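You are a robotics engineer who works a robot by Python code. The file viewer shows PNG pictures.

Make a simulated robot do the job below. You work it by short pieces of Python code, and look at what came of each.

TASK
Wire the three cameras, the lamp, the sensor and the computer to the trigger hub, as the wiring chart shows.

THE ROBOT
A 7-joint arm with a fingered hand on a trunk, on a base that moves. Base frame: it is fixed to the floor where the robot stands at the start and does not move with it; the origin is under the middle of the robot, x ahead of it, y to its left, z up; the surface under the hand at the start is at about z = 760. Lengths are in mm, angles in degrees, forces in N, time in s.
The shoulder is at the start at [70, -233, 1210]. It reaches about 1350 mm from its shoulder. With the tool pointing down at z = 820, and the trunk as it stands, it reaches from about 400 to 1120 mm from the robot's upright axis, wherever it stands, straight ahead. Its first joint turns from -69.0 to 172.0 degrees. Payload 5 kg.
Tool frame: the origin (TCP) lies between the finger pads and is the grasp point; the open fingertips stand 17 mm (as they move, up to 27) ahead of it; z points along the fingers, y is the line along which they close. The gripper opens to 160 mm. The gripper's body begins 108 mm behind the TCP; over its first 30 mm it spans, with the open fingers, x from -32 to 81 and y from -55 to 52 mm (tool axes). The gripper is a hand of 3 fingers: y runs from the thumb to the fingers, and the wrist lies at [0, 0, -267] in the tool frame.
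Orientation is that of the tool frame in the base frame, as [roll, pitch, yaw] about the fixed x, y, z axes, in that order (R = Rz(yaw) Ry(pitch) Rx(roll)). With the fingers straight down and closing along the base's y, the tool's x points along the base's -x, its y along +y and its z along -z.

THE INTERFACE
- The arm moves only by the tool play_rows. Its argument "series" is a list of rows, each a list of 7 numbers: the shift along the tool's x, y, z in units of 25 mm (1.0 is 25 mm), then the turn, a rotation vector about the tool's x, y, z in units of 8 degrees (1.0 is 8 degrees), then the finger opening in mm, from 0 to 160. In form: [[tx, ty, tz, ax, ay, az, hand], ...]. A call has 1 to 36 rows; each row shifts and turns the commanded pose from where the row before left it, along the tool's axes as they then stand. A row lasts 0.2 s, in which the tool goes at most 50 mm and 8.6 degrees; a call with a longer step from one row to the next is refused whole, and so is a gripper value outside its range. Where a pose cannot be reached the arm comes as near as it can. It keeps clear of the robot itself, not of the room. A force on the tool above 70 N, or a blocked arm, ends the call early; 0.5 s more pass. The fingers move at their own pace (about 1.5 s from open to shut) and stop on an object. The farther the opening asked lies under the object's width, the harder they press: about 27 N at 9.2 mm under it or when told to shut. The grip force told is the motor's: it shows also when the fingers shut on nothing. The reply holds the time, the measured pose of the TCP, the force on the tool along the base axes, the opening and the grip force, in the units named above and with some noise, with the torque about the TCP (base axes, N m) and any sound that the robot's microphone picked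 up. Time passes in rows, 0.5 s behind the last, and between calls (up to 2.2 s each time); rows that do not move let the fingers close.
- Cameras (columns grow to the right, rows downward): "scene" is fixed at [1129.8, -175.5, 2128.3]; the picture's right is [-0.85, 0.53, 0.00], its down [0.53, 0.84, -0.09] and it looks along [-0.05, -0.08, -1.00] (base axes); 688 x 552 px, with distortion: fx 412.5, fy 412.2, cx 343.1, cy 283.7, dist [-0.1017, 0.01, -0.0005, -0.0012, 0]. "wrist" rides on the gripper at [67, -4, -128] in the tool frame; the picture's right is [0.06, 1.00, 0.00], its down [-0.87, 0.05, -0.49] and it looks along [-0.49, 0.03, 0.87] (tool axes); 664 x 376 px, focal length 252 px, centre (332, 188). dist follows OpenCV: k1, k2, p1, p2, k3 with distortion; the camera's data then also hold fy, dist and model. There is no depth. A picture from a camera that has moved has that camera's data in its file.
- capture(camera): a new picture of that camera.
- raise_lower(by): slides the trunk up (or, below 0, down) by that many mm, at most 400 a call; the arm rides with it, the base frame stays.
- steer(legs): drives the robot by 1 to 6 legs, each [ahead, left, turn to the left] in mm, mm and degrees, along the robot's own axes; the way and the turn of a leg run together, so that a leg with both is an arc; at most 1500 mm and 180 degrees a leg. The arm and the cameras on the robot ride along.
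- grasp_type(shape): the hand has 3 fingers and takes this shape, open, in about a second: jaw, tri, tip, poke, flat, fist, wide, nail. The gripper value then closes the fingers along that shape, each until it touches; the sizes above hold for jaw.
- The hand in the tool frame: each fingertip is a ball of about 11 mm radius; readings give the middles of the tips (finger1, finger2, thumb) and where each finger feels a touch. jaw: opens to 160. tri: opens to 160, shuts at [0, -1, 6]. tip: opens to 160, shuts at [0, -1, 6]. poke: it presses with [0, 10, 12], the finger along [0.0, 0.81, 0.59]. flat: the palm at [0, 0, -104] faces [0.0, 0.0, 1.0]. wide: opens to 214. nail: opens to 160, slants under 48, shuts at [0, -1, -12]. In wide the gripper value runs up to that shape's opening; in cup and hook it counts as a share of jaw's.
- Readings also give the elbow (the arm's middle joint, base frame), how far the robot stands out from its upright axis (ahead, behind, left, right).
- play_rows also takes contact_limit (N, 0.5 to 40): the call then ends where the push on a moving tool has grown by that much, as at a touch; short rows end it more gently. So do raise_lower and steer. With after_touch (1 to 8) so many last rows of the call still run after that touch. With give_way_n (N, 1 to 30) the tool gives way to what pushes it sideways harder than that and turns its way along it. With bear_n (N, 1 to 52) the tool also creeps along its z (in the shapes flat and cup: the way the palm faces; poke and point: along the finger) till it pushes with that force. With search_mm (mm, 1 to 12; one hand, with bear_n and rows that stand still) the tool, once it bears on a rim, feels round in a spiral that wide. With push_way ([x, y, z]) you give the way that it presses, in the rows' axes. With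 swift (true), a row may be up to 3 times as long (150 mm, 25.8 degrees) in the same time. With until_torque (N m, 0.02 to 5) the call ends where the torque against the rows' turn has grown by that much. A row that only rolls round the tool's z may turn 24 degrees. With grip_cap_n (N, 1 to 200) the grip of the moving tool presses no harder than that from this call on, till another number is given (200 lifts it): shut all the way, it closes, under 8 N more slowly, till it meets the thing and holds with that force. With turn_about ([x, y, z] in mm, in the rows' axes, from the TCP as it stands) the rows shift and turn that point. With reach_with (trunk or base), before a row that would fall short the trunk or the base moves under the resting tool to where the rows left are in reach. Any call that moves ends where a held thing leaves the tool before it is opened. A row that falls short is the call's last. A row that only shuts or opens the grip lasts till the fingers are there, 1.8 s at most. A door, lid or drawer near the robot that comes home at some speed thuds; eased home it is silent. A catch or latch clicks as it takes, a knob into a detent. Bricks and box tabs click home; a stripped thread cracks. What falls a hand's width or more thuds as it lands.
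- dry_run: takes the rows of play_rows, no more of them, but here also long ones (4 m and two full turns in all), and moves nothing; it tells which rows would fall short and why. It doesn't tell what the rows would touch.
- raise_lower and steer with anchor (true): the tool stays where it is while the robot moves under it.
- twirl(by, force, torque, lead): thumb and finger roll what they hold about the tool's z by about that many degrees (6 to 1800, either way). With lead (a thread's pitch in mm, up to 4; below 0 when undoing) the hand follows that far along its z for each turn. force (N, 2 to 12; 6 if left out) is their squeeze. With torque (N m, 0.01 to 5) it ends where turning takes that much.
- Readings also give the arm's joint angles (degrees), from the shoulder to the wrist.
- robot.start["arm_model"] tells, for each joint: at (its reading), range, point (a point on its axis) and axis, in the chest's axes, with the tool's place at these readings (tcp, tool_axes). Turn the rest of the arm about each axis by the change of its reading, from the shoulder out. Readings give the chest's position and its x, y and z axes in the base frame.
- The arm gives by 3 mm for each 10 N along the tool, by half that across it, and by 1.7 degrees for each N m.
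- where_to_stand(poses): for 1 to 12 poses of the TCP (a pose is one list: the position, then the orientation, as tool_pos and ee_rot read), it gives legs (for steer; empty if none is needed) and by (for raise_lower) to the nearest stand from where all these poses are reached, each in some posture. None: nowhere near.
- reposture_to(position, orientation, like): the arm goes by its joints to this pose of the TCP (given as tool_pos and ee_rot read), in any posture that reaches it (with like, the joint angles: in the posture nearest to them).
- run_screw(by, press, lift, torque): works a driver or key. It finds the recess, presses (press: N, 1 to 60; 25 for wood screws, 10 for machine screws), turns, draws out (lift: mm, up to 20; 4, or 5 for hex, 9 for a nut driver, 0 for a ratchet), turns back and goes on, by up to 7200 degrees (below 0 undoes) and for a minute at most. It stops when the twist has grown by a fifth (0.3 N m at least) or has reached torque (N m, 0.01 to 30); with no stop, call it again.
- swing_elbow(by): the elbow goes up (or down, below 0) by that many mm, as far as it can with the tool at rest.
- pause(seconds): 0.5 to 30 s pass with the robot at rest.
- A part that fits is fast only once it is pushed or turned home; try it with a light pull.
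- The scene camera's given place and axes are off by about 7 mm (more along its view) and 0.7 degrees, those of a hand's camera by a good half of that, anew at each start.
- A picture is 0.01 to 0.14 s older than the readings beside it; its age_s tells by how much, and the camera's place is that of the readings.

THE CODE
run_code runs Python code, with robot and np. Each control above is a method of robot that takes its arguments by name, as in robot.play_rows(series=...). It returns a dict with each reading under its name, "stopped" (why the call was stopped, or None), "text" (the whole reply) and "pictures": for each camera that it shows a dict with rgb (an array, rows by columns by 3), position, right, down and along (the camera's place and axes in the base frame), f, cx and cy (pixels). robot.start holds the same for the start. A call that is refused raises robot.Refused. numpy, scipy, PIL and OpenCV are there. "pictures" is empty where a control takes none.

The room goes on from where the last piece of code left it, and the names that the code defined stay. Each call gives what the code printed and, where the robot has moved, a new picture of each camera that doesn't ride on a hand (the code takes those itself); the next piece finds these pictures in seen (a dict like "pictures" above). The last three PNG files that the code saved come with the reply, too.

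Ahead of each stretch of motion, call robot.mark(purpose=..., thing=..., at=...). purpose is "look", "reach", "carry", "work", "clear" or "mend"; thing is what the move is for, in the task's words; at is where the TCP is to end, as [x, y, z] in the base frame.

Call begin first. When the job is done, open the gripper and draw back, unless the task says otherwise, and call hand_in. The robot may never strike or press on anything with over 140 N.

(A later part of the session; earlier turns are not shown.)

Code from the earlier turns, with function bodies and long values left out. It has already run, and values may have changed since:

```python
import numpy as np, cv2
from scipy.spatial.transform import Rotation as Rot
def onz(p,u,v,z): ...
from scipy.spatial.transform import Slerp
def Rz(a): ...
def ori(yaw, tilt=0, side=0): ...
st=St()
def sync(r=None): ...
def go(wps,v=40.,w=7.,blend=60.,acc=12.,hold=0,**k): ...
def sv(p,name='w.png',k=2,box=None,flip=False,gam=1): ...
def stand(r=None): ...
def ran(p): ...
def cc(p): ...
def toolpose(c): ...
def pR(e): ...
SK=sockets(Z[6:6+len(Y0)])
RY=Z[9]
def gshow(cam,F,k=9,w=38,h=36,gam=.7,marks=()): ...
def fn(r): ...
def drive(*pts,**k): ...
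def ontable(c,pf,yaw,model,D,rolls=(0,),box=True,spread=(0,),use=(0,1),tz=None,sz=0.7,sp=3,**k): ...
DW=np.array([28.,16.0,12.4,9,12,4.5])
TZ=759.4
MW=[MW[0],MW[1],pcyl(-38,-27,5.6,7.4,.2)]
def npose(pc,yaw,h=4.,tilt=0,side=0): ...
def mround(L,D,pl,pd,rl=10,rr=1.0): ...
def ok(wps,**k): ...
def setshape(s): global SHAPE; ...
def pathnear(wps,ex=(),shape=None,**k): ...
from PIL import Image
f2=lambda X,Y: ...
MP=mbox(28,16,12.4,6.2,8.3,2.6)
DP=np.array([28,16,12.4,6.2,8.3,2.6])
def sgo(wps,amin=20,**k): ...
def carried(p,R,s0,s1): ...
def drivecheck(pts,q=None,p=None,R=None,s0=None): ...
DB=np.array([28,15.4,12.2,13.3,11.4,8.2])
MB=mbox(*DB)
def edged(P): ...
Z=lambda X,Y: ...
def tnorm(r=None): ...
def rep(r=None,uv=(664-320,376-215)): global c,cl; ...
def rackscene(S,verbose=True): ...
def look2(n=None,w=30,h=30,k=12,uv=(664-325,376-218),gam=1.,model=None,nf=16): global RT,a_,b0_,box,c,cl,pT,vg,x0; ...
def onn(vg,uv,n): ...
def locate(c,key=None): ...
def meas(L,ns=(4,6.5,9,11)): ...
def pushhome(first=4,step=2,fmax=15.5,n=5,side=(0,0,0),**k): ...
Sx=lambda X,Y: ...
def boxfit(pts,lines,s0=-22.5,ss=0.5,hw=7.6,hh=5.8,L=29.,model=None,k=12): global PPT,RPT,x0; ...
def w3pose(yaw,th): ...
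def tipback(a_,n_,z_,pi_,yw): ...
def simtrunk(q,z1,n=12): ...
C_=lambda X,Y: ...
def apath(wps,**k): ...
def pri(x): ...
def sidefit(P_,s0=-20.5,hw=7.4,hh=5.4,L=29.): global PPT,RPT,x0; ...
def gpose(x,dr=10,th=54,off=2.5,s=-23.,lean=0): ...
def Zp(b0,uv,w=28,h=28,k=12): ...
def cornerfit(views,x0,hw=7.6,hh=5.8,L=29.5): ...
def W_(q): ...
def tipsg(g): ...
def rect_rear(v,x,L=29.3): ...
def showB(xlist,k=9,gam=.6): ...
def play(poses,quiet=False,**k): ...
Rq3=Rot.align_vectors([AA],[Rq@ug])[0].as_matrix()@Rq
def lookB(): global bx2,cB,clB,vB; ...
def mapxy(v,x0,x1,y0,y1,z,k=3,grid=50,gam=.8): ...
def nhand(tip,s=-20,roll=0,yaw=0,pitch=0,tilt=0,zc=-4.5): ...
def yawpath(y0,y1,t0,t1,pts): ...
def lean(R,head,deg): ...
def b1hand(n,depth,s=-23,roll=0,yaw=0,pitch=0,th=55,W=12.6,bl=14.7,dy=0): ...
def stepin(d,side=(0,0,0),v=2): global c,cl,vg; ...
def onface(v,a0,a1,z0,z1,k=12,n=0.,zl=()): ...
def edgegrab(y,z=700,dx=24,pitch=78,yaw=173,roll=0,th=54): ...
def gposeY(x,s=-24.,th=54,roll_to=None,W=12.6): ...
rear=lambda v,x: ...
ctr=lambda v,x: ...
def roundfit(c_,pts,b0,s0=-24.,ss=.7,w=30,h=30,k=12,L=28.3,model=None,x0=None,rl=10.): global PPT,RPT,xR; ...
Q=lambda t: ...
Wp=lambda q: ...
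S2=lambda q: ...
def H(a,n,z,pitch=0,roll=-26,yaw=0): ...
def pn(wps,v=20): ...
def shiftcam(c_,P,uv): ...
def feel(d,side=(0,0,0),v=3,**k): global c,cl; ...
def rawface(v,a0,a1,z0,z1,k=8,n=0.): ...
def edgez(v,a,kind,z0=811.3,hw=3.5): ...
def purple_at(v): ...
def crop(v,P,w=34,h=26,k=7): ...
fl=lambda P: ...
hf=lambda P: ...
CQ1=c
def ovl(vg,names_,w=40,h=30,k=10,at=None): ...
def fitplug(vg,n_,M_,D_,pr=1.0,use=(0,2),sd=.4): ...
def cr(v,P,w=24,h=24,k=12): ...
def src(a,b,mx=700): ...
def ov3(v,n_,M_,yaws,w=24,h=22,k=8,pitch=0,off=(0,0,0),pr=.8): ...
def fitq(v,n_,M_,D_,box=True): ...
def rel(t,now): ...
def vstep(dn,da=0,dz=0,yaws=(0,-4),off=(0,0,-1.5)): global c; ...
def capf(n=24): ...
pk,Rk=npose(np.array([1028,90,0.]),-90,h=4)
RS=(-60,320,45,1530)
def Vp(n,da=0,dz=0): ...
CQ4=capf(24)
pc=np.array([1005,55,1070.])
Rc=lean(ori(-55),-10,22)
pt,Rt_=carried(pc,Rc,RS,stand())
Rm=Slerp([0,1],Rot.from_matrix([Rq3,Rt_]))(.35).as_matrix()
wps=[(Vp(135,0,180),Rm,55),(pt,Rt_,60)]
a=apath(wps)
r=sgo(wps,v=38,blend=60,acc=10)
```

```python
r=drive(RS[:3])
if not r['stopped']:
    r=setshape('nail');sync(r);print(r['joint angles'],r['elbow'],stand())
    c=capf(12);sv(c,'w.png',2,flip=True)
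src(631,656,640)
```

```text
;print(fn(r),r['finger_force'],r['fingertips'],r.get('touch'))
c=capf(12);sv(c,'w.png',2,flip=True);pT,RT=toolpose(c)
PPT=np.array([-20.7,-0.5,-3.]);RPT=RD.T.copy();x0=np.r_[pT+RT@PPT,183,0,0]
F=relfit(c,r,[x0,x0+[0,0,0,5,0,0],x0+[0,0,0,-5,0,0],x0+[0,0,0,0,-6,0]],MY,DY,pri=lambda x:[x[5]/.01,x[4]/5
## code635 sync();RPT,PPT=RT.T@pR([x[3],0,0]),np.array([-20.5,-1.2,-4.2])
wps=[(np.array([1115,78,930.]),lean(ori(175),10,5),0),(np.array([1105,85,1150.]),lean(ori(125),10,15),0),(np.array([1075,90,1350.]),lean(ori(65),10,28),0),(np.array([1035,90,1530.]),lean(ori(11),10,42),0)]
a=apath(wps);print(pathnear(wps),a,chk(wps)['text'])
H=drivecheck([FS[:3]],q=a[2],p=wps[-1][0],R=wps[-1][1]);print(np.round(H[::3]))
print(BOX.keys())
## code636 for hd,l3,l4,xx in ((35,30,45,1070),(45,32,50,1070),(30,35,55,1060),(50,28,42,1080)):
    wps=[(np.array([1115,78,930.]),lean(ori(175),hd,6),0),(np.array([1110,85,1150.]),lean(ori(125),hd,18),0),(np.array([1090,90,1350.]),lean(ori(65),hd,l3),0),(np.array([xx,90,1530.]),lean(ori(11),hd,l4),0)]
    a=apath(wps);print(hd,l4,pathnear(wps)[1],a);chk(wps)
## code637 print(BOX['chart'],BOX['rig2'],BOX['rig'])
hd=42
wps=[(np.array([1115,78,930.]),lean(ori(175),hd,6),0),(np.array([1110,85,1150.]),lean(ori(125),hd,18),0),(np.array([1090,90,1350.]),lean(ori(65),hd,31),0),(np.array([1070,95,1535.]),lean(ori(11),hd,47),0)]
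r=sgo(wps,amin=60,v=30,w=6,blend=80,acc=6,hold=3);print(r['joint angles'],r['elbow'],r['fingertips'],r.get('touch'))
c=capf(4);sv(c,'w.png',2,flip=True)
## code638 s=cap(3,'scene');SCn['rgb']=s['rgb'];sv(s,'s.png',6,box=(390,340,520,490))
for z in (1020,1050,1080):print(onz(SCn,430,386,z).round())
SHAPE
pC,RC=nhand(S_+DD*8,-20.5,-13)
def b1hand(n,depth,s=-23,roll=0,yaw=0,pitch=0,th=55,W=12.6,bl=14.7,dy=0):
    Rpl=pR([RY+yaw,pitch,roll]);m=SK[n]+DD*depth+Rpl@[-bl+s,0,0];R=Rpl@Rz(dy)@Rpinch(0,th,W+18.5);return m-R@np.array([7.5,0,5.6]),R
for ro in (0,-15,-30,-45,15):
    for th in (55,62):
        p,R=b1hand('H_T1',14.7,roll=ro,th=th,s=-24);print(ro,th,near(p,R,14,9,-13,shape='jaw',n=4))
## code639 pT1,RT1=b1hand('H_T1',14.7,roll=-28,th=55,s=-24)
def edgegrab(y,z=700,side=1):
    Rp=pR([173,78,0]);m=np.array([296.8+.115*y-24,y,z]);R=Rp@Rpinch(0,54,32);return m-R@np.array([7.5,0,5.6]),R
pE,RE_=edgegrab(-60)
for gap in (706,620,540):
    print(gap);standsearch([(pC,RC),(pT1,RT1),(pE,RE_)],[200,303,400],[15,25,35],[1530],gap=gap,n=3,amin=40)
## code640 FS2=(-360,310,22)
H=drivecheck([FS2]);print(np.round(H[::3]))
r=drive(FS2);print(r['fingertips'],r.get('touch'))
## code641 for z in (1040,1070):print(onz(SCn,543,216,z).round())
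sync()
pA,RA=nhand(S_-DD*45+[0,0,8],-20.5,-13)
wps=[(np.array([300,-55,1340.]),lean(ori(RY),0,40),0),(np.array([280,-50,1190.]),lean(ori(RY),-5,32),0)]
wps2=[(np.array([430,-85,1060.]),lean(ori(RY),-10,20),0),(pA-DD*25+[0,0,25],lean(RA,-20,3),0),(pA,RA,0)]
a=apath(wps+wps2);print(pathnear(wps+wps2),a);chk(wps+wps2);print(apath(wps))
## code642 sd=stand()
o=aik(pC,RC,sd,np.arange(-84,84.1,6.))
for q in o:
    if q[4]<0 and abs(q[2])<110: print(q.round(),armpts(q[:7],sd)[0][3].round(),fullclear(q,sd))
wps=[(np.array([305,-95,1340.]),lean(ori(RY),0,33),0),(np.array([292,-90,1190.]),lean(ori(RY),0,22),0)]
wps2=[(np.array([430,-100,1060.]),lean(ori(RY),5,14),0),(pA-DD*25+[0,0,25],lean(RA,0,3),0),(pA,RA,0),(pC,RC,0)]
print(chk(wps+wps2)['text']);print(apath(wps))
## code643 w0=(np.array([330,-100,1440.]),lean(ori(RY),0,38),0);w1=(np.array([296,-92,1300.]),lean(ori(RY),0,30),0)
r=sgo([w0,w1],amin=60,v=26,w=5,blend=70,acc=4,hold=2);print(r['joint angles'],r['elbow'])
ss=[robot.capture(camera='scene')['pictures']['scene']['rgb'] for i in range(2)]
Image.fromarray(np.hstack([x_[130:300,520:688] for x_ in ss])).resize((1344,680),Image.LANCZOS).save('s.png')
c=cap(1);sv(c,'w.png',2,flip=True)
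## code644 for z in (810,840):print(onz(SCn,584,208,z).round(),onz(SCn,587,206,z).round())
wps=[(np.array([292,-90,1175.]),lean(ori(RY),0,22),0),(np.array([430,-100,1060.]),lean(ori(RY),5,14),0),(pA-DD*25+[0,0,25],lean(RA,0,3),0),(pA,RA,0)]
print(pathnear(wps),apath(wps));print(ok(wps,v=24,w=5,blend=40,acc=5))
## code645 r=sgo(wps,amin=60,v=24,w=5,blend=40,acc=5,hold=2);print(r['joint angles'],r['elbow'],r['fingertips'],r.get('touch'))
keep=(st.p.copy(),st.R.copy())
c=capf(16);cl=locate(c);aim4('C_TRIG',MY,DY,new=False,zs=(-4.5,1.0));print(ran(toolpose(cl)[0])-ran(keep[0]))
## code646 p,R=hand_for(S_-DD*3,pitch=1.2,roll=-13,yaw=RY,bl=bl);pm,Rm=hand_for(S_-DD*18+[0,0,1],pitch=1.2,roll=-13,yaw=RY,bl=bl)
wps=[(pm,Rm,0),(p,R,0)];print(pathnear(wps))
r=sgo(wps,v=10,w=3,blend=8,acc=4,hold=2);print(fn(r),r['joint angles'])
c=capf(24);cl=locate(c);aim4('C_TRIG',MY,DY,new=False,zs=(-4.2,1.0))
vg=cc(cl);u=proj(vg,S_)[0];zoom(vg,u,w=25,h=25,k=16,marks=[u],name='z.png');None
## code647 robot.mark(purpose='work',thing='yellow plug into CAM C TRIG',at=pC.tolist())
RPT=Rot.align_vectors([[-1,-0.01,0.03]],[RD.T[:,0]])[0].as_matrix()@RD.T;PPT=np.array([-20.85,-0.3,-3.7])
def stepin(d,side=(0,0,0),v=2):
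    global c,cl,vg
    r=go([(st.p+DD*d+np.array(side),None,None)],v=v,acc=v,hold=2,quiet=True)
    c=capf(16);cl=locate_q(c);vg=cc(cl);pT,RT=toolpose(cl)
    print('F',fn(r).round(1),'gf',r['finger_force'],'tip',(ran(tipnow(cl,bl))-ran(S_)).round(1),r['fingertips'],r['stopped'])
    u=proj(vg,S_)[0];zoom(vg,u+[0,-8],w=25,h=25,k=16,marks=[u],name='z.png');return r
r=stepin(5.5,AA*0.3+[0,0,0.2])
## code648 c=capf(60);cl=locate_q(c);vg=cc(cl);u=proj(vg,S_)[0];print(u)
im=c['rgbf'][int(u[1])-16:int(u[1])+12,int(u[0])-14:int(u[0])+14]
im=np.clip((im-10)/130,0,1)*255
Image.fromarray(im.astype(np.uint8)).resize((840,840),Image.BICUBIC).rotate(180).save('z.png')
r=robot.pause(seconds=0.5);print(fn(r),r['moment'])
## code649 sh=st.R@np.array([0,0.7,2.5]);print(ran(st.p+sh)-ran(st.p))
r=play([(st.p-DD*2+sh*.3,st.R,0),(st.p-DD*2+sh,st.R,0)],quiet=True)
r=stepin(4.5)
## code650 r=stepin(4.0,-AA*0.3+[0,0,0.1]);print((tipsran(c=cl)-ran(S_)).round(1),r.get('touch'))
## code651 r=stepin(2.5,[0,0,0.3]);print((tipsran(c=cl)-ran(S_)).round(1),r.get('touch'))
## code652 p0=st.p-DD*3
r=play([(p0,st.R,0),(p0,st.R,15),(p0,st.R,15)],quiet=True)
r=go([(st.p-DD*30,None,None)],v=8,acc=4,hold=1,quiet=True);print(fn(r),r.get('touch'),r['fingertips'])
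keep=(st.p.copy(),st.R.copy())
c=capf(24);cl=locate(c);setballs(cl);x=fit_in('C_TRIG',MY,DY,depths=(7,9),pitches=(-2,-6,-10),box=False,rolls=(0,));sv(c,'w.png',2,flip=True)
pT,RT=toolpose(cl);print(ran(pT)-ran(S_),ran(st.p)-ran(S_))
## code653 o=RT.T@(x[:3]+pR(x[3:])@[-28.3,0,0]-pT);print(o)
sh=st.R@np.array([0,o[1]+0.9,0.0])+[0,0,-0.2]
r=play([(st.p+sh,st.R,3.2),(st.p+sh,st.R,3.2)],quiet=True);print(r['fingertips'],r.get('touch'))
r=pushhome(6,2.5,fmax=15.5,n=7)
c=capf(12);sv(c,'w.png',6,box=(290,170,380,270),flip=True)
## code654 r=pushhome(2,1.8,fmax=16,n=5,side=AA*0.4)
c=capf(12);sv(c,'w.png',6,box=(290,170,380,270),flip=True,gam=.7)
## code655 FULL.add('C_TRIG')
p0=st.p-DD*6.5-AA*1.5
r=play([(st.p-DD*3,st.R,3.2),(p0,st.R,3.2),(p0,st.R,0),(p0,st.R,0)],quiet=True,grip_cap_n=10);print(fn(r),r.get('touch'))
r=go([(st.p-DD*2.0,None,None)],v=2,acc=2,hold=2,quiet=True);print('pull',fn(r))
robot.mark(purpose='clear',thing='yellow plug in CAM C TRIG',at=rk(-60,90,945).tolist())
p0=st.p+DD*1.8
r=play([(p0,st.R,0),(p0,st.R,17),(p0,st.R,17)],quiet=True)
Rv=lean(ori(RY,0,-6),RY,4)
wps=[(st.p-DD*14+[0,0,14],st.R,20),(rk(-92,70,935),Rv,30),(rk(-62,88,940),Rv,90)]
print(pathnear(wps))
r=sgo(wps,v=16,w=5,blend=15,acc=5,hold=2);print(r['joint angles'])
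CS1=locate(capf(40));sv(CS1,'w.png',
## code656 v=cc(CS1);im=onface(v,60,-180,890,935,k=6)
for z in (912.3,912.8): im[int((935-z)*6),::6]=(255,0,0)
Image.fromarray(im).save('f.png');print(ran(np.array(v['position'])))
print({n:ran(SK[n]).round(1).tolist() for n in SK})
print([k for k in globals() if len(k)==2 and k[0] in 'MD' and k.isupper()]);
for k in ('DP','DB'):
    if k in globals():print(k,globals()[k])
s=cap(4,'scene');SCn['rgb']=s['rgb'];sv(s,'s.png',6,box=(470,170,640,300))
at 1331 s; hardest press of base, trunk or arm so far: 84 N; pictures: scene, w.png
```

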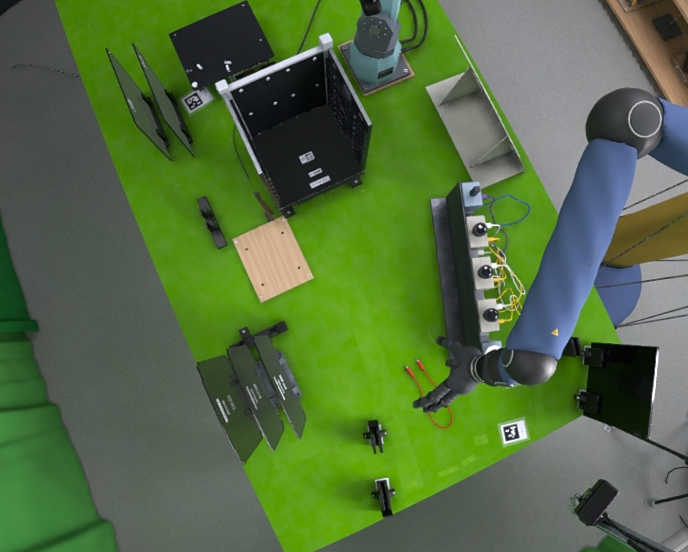

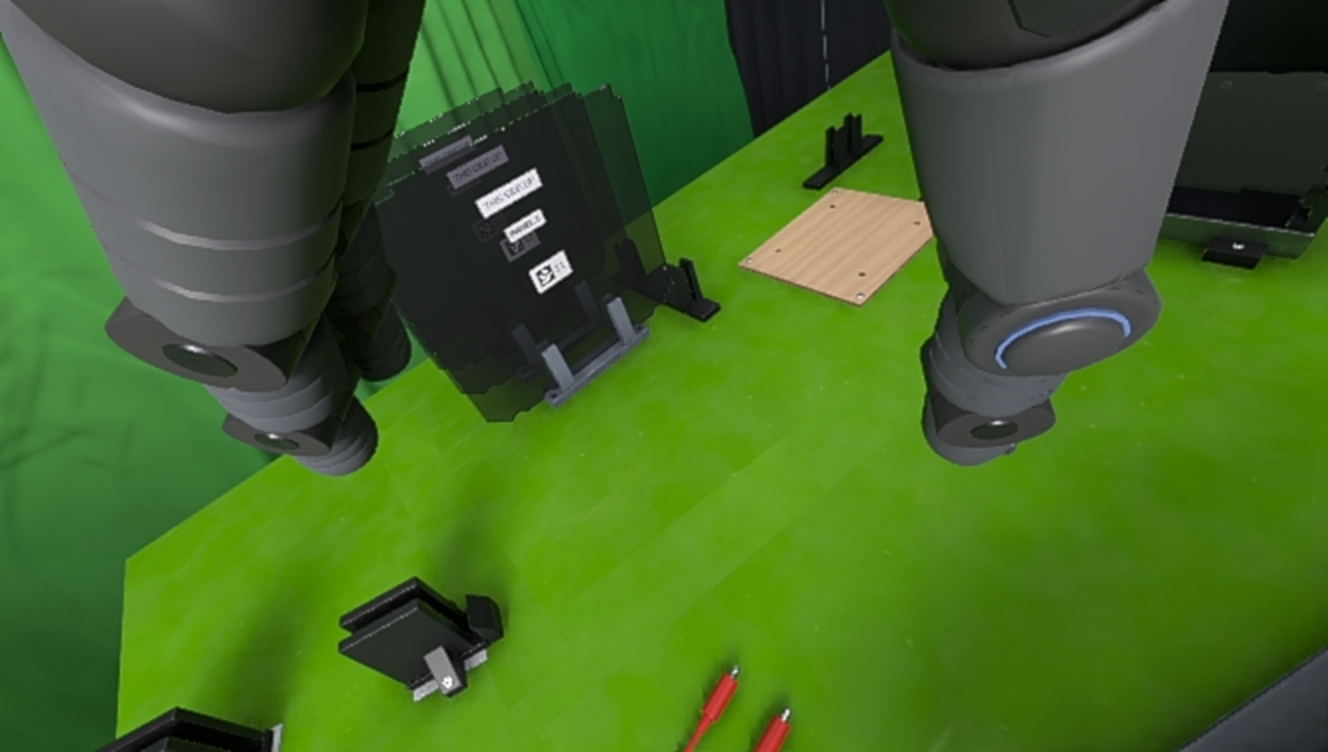

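```python
print(st.last['joint angles'],st.last['elbow'],stand(),st.p)
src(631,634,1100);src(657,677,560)
vg=cc(c)
for u in ((733,680),(707,720),(737,667),(782,718),(787,708)): print(u,onz(vg,*f2(*u),TZ+6.3).round(1))
```

```text
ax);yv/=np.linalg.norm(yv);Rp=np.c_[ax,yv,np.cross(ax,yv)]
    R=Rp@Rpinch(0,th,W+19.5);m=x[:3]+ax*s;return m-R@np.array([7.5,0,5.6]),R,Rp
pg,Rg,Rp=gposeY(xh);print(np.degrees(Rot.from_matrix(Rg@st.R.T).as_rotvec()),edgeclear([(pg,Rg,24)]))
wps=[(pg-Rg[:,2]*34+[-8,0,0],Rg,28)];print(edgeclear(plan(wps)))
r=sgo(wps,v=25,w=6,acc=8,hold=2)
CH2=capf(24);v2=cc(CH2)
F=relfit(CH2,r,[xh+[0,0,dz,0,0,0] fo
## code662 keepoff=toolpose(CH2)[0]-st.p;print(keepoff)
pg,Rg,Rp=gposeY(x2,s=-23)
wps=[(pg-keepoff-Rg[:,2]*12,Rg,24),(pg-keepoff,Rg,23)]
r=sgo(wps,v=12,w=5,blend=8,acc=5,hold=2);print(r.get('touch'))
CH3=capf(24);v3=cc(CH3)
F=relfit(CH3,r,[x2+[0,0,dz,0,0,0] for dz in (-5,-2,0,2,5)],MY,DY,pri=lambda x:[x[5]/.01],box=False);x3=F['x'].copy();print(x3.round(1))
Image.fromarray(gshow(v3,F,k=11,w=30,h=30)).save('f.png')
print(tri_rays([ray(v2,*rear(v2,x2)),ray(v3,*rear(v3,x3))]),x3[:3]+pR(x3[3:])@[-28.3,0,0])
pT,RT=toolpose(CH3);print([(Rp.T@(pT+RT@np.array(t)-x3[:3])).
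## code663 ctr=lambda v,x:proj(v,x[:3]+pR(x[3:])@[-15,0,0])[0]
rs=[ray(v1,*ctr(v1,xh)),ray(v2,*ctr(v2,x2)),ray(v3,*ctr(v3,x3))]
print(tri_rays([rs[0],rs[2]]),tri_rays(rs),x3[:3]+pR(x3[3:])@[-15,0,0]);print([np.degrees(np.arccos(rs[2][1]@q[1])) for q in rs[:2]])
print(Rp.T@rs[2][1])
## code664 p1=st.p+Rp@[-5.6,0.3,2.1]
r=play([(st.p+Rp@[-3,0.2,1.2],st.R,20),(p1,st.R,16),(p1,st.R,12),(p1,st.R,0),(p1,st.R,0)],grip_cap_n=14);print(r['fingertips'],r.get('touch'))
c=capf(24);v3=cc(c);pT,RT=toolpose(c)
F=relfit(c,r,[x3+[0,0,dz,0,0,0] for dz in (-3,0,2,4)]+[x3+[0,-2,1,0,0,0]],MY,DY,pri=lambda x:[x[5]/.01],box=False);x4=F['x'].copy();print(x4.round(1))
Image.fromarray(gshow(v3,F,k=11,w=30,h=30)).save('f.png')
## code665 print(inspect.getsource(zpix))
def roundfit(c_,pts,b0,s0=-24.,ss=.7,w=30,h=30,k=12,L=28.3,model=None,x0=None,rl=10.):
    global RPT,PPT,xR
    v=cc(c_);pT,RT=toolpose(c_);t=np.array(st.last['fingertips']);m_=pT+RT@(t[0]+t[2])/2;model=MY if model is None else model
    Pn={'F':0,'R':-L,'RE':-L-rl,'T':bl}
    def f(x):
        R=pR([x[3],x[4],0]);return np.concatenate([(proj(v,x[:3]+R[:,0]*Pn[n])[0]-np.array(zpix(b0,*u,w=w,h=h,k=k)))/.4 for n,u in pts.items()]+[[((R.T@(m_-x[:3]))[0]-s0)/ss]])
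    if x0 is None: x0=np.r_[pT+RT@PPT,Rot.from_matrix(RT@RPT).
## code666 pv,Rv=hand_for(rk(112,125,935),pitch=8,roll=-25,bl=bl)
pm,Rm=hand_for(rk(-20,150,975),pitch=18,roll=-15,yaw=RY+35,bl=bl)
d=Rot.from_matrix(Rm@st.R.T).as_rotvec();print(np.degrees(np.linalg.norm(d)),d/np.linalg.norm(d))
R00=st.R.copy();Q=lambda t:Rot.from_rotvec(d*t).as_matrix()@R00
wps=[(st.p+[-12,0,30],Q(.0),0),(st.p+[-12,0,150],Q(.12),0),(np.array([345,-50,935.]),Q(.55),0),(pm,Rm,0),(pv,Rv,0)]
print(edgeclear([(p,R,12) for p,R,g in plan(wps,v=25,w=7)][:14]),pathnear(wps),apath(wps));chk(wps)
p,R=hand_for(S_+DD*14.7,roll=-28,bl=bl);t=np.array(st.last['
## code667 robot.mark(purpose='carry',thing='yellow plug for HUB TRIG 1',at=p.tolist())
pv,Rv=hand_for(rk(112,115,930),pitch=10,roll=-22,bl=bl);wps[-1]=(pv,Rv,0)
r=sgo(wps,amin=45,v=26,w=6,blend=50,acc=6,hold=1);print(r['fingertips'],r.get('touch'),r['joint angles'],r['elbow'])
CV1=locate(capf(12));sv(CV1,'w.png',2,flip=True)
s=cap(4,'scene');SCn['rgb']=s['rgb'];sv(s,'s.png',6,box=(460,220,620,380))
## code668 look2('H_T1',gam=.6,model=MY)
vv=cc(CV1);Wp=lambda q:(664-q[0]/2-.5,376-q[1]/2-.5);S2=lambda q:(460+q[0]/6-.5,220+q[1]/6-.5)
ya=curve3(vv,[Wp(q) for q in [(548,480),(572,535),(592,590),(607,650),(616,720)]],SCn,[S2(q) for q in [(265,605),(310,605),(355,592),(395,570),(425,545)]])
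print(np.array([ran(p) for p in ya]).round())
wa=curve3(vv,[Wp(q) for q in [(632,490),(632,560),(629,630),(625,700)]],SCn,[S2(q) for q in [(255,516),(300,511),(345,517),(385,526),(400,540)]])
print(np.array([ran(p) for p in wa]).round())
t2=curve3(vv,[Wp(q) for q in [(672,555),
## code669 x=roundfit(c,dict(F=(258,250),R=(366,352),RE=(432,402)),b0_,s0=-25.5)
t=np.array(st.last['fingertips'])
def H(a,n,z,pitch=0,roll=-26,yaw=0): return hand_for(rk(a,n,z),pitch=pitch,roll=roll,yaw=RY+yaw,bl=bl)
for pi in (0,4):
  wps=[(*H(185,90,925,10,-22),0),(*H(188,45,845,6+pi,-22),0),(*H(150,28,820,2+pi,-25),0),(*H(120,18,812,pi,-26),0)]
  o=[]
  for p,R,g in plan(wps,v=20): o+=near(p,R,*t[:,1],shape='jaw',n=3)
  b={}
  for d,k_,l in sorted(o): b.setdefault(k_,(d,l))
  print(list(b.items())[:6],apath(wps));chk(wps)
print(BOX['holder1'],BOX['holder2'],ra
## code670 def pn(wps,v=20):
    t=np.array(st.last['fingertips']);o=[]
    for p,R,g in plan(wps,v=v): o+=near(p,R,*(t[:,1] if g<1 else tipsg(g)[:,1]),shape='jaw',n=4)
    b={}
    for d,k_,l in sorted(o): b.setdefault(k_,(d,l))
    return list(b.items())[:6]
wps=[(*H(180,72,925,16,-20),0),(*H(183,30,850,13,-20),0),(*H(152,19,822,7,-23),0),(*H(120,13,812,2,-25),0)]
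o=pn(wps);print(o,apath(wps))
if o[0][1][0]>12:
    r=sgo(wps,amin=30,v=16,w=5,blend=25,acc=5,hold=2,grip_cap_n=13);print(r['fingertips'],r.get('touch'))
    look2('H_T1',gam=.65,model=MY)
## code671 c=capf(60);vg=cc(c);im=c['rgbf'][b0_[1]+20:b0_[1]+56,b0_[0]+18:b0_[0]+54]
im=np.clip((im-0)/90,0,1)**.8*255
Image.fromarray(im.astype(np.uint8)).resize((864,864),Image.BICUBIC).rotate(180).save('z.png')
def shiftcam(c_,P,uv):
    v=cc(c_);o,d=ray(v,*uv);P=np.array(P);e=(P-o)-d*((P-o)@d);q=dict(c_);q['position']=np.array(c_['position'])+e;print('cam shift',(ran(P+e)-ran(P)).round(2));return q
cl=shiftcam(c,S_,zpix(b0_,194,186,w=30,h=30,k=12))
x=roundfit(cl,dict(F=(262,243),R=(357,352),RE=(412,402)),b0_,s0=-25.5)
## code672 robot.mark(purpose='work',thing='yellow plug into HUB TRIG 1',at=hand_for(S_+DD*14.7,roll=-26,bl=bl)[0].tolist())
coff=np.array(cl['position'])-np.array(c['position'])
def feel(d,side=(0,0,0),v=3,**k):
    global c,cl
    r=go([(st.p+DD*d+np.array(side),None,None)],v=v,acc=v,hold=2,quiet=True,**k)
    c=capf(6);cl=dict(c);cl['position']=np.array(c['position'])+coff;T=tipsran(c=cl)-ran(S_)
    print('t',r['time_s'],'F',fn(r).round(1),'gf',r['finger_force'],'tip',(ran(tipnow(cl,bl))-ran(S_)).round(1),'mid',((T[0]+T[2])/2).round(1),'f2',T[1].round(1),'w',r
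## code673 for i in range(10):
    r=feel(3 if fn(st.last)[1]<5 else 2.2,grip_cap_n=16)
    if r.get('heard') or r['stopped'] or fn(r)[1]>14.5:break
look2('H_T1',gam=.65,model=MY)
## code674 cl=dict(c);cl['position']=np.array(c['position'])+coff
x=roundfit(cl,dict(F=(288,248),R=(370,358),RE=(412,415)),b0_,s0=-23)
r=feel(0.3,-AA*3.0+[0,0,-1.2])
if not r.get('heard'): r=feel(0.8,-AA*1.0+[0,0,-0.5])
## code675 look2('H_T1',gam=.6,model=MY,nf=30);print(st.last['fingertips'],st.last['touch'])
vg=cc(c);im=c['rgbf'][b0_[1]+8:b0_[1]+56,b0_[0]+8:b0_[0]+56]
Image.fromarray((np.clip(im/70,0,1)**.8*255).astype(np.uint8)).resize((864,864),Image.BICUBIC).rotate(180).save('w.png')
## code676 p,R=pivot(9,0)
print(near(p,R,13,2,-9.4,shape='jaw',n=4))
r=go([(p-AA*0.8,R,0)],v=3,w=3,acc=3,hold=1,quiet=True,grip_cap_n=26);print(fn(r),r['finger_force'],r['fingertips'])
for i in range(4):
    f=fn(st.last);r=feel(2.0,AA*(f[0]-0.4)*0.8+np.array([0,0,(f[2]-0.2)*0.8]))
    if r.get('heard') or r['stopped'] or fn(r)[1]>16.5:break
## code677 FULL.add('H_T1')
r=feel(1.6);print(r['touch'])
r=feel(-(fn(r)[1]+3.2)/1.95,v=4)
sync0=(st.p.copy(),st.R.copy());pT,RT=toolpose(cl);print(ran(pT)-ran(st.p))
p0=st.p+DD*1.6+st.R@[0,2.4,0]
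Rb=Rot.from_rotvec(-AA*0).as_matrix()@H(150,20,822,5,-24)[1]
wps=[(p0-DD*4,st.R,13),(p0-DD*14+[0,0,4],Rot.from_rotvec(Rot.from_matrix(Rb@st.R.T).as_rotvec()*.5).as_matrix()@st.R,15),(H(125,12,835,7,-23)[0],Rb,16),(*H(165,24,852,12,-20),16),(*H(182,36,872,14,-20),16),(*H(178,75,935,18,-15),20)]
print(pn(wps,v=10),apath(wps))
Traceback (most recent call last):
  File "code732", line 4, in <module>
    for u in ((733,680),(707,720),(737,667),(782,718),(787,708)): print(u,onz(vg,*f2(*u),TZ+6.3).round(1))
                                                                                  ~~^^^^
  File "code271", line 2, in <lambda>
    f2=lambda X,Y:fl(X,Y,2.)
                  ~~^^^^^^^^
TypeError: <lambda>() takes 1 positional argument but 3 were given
at 1331 s; hardest press of base, trunk or arm so far: 84 N; pictures: none, as the robot has not moved
```

```python
def fl(X,Y,k=2.5): return 664-X/k-.5,376-Y/k-.5
names=['POWER','A_TRIG','A_DATA','B_TRIG','B_DATA','C_TRIG','C_DATA','OUT','H_LAMP','H_T1','H_T2','H_T3','H_D1','H_D2','H_D3','H_SENS','H_LINK','PC']
vg=cc(c)
for u in ((733,680),(707,720),(737,667),(782,718),(787,708)): print(u,onz(vg,*f2(*u),TZ+6.3).round(1))
pf=onz(vg,*f2(732,679),TZ+6.3)
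pk,Rk=npose(pf+[0,23,0],-88,h=36)
wps=[(pk+[-6,-8,110],lean(Rz(8)@Rk,0,5),60),(pk,Rk,30)];print(pathnear(wps))
r=sgo(wps,amin=50,v=40,w=7,blend=50,acc=10,hold=2);print(r['fingertips'],r['joint angles'])
c=capf(24);sv(c,'w.png',2,flip=True);CR1=c
```

```text
(733, 680) [1027.    64.7  765.7]
(707, 720) [1027.4   95.2  765.7]
(737, 667) [1029.4   56.2  765.7]
(782, 718) [988.2  63.4 765.7]
(787, 708) [988.5  56.5 765.7]
[('table', (36.7, 'th0.0')), ('plate', (81.2, 'th1.0')), ('clip', (85.1, 'f12.0')), ('tops', (109.4, 'th2.0'))]
11 clear (117, 'rig') | every row is in reach
arm ((103, 'rig'), 23, array([ 57.,  66., -93.,  47., -57.,  12., 118.]), array([ 663.,    4., 1388.]))
t 1334.0 pos [1028.6, 88.7, 793.8] rot [180.0, -0.1, 91.7] F [-0.1, -0.2, 0.0] M [0.0, 0.03, -0.01] w 31.5 gf 0.2 stop None
[[14.6, 24.6, -11.9], [-15.1, 26.0, -11.4], [-0.3, -31.6, -12.3]] [56.9, 66.4, -91.7, 48.0, -56.4, 10.6, 118.3]
at 1334 s; hardest press of base, trunk or arm so far: 84 N; pictures: scene, w.png
```

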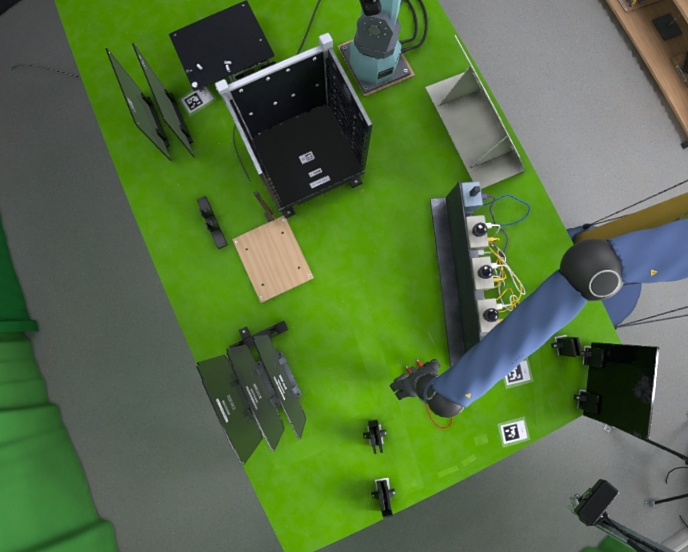

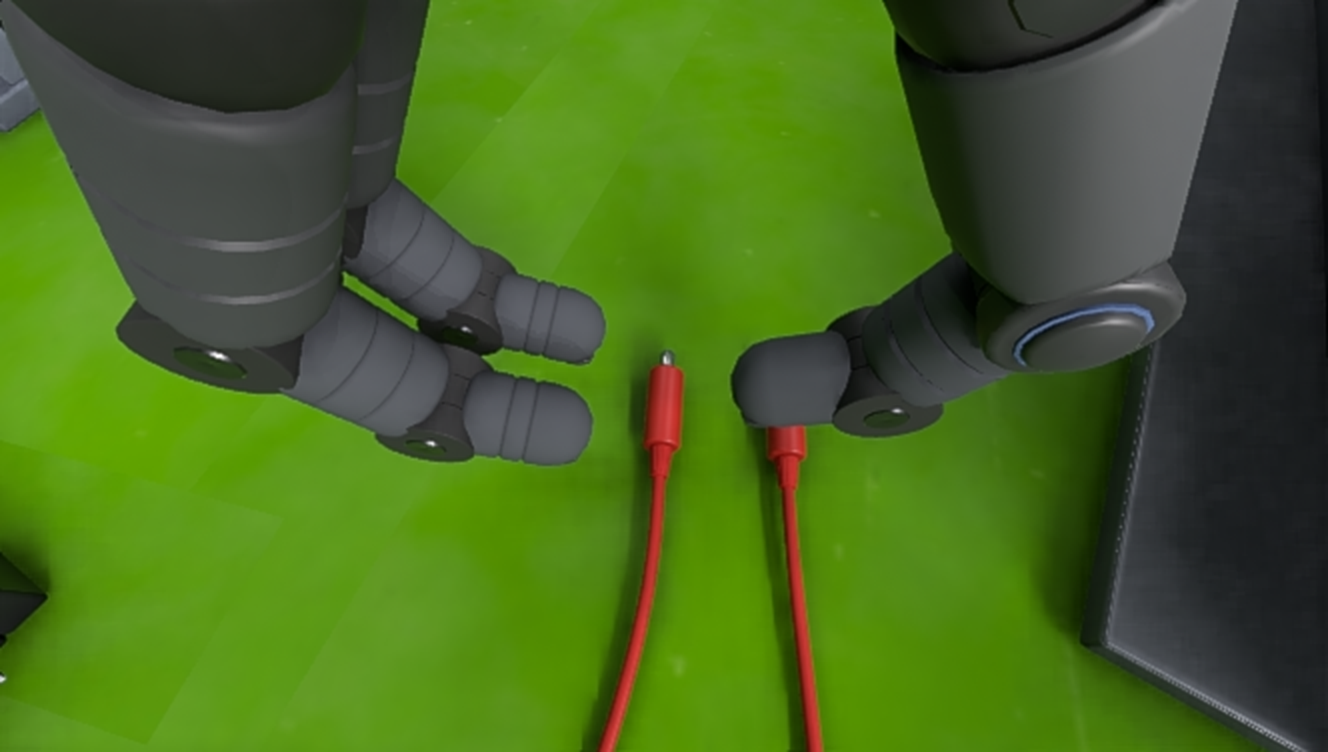

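```python
keep=(st.p.copy(),st.R.copy())
for L,Dm in ((28.3,12.6),(28.3,12.0),(27.5,12.0),(29,12.3)):
    MR,DR=mround(L,Dm,9.5,5.5)
    F=ontable(CR1,pf,-90,MR,DR,box=False,spread=(-2,0,2),tz=759.4,sz=.7,use=(0,1,2))
MR,DR=mround(28.3,12.6,9.5,5.5);F=ontable(CR1,pf,-90,MR,DR,box=False,spread=(-2,0,2),tz=759.4,sz=.7,use=(0,1,2));xg=F['x'].copy()
Image.fromarray(gshow(cc(CR1),F,k=11,w=24,h=42)).save('f.png');print(st.p,keep[0]);st.p,st.R=keep
print(onz(cc(CR1),*f2(788,460),TZ+6.3),onz(cc(CR1),*f2(661,447),TZ+6.3))
```

```text
sc 86 [1029.04   62.35  764.8   -87.63    1.84   -0.  ] sd [0.05 0.27 0.44 0.16 0.91 0.01] ran [ 269.77 -259.88  764.8 ]
sc 82 [1028.88   62.4   765.12  -87.33    2.56   -0.  ] sd [0.05 0.29 0.48 0.15 1.05 0.01] ran [ 269.75 -259.72  765.12]
sc 80 [1028.89   62.22  764.96  -87.3     3.73   -0.  ] sd [0.05 0.3  0.48 0.16 1.04 0.01] ran [ 269.59 -259.81  764.96]
sc 89 [1028.95   62.24  764.88  -87.59    3.31   -0.  ] sd [0.05 0.27 0.44 0.15 0.89 0.01] ran [ 269.63 -259.85  764.88]
sc 86 [1029.04   62.35  764.8   -87.63    1.84   -0.  ] sd [0.05 0.27 0.44 0.16 0.91 0.01] ran [ 269.77 -259.88  764.8 ]
[1029.34   87.37  795.06] [1027.91   87.59  794.8 ]
[986.2   91.58 765.7 ] [1028.34   90.88  765.7 ]
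at 1334 s; hardest press of base, trunk or arm so far: 84 N; pictures: f.png
```

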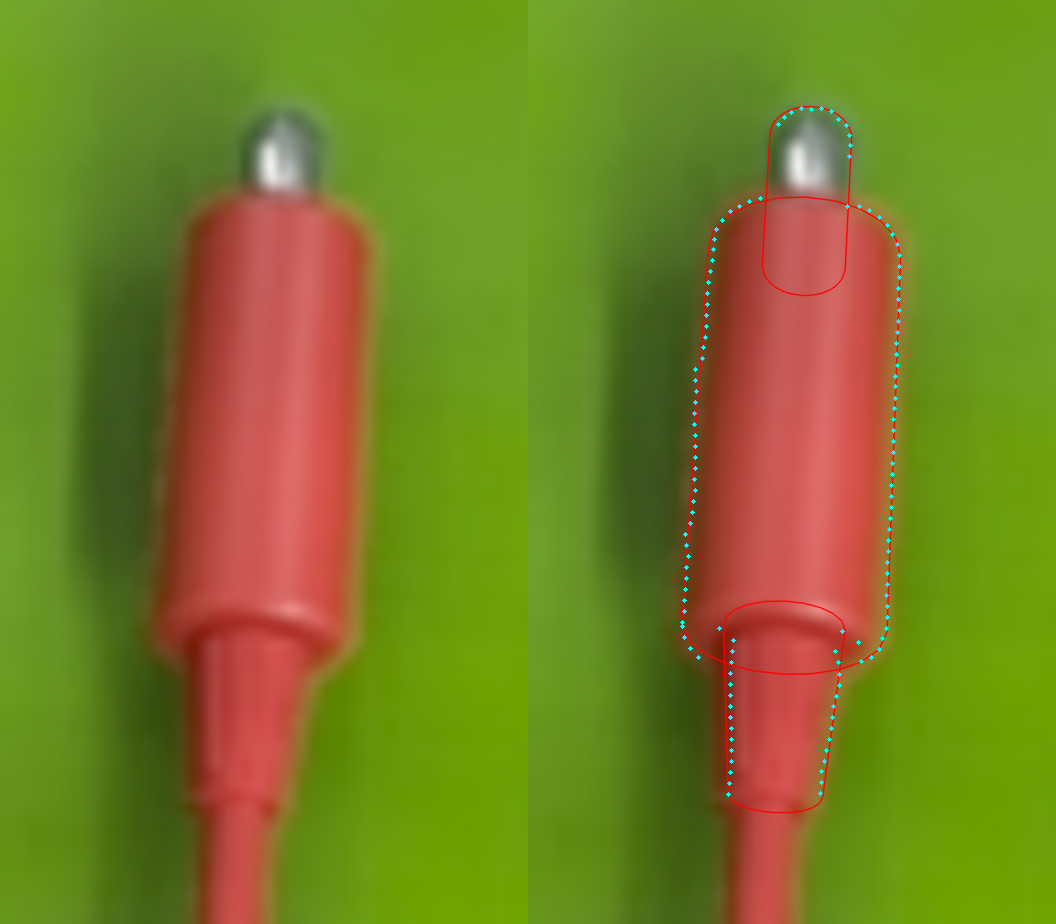

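```python
s0=-23.5;off0=toolpose(CR1)[0]-st.p;print(off0)
pc_=xg[:3]+Rz(xg[3])@[s0,0.8,0]
pg,Rg=npose(pc_,xg[3]-30,h=0.3);pg=pg+Rg@[0,3.5,0]-np.r_[off0[:2],0]*.5
print(ok([(pg,Rg,30)]))
r=go([(pg+[0,0,13],Rg,30),(pg+[0,0,3],Rg,30),(pg,Rg,30)],v=10,w=7,acc=4,blend=4,hold=2,quiet=True);print('down',fn(r),r['tool_pos'],r['fingertips'],r.get('touch'))
c=capf(8);sv(c,'w.png',2,flip=True);print(st.p,toolpose(c)[0])
```

```text
[ 1.42 -0.23  0.26]
7 clear (111, 'clip') | every row is in reach
True
down [ 0.22 -0.04  0.69] [1031.5, 84.1, 759.2] [[14.6, 24.6, -11.9], [-14.7, 26.5, -11.7], [0.5, -27.5, -12.8]] [None, None, [-4.6, -47.2, -7.8]]
[1031.25   84.35  759.1 ] [1031.81   84.5   759.16]
at 1336 s; hardest press of base, trunk or arm so far: 84 N; pictures: scene, w.png
```

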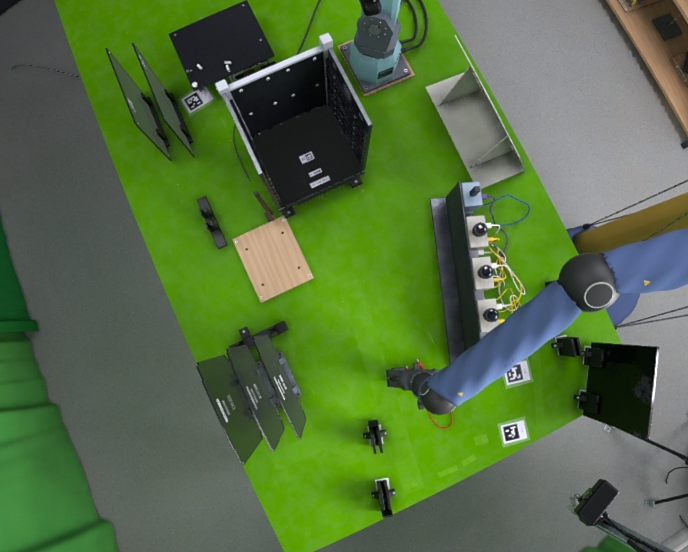

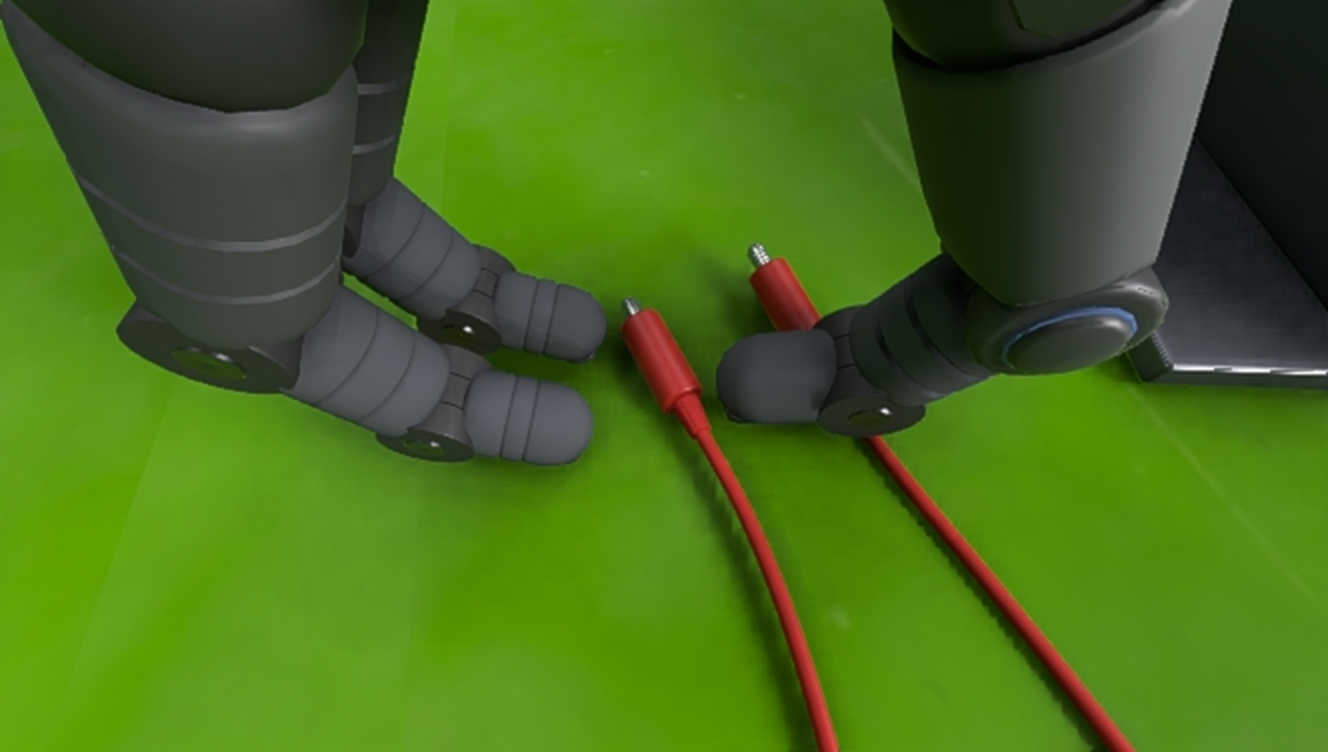

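```python
keep=(st.p.copy(),st.R.copy());CR2=capf(24)
for tz_ in (757.5,759.4,761):
    Fa=ontable(CR1,xg[:3],xg[3],MR,DR,box=False,tz=tz_,sz=.1,sp=1,use=(0,1,2));Fb=ontable(CR2,xg[:3],xg[3],MR,DR,box=False,tz=tz_,sz=.1,sp=1,use=(0,1,2))
Fc=ontable(CR2,xg[:3],xg[3],MR,DR,box=False,tz=759.4,sz=3,sp=1,use=(0,1,2))
st.p,st.R=keep
```

```text
sc 85 [1029.03   61.7   763.78  -87.62    0.49   -0.  ] sd [0.05 0.11 0.1  0.16 0.75 0.01] ran [ 269.18 -260.16  763.78]
sc 83 [1027.66   61.37  763.85  -88.52    2.1     0.  ] sd [0.05 0.11 0.1  0.23 0.65 0.01] ran [ 268.28 -259.08  763.85]
sc 85 [1029.01   62.79  765.67  -87.64    0.77   -0.  ] sd [0.05 0.11 0.1  0.16 0.72 0.01] ran [ 270.16 -259.66  765.67]
sc 95 [1028.12   62.82  765.74  -88.85    1.91    0.  ] sd [0.05 0.11 0.1  0.22 0.63 0.01] ran [ 269.78 -258.85  765.74]
sc 84 [1028.99   63.64  767.26  -87.69    1.11   -0.  ] sd [0.05 0.11 0.1  0.16 0.76 0.01] ran [ 270.91 -259.26  767.26]
sc 101 [1028.53   63.77  767.29  -88.77    1.46    0.  ] sd [0.05 0.11 0.1  0.22 0.67 0.01] ran [ 270.82 -258.79  767.29]
sc 100 [1028.47   63.65  766.99  -88.78    1.69    0.  ] sd [0.1  0.23 0.32 0.22 0.66 0.01] ran [ 270.68 -258.79  766.99]
at 1336 s; hardest press of base, trunk or arm so far: 84 N; pictures: f.png
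```

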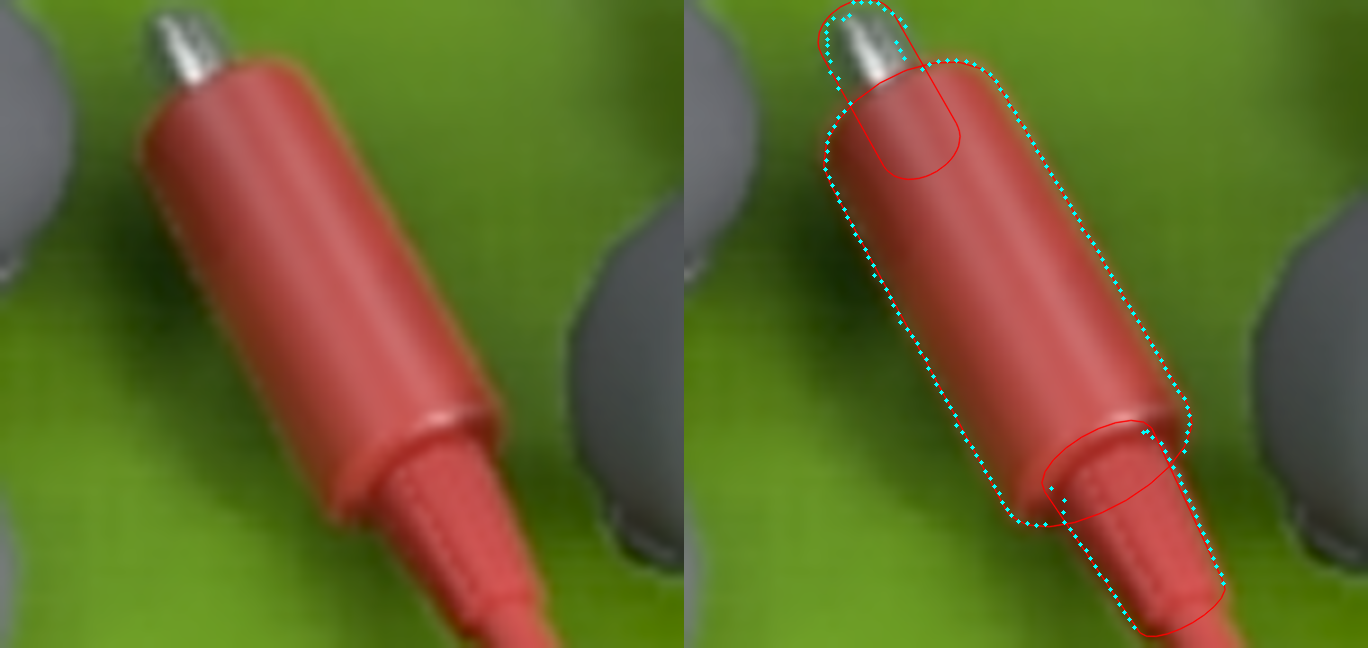

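```python
r=go([(st.p-[0,0,2.2],None,None)],v=3,acc=3,hold=3,quiet=True);c=capf(8);print('down',fn(r),r['tool_pos'],r.get('touch'),r['fingertips'],toolpose(c)[0])
```

```text
down [0.45 0.15 4.48] [1031.9, 84.4, 758.7] [[16.3, 19.6, -1.8], [-14.4, 19.0, -2.1], [-1.9, -35.9, -3.7]] [[14.6, 24.6, -11.9], [-15.2, 24.9, -11.7], [0.5, -27.5, -12.8]] [1032.24   84.67  758.65]
at 1337 s; hardest press of base, trunk or arm so far: 84 N; pictures: scene
```

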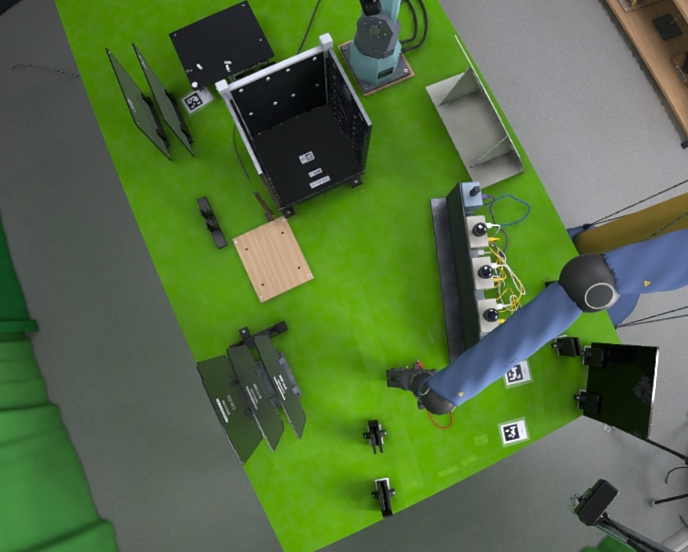

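```python
xg=Fc['x'].copy();pc_=xg[:3]+Rz(xg[3])@[s0,0.8,0]
Rg=ori(xg[3]-11);pg=np.r_[pc_[:2],762.7]-[0.7,0.2,0]+Rg@[0,1.0,0]
r=go([(st.p+[0,0,5.5],Rz(3)@st.R,28),(pg,Rg,20)],v=10,w=7,acc=5,blend=3,hold=1,quiet=True);print(fn(r),r['tool_pos'],r['fingertips'],r.get('touch'))
c=capf(8);sv(c,'w.png',2,flip=True);keep=(st.p.copy(),st.R.copy())
F=ontable(c,xg[:3],xg[3],MR,DR,box=False,spread=(0,),tz=760.7,sz=.3);x=F['x'];pT,RT=toolpose(c);print(RT.T@(x[:3]+pR(x[3:])@[s0,0,0]-pT),RT.T@pR(x[3:])[:,0]);st.p,st.R=keep
```

```text
[ 0.54 -0.18  0.2 ] [1030.2, 87.9, 763.5] [[14.7, 19.3, -11.1], [-14.8, 21.1, -11.9], [-0.2, -22.4, -13.4]] None
sc 86 [1029.75   63.88  767.65  -88.82    4.12   -0.  ] sd [0.05 0.19 0.22 0.17 0.71 0.01] ran [ 271.46 -259.84  767.65]
[ 0.5  -1.36 -6.  ] [-0.98  0.2   0.08]
at 1339 s; hardest press of base, trunk or arm so far: 84 N; pictures: scene, w.png, f.png
```

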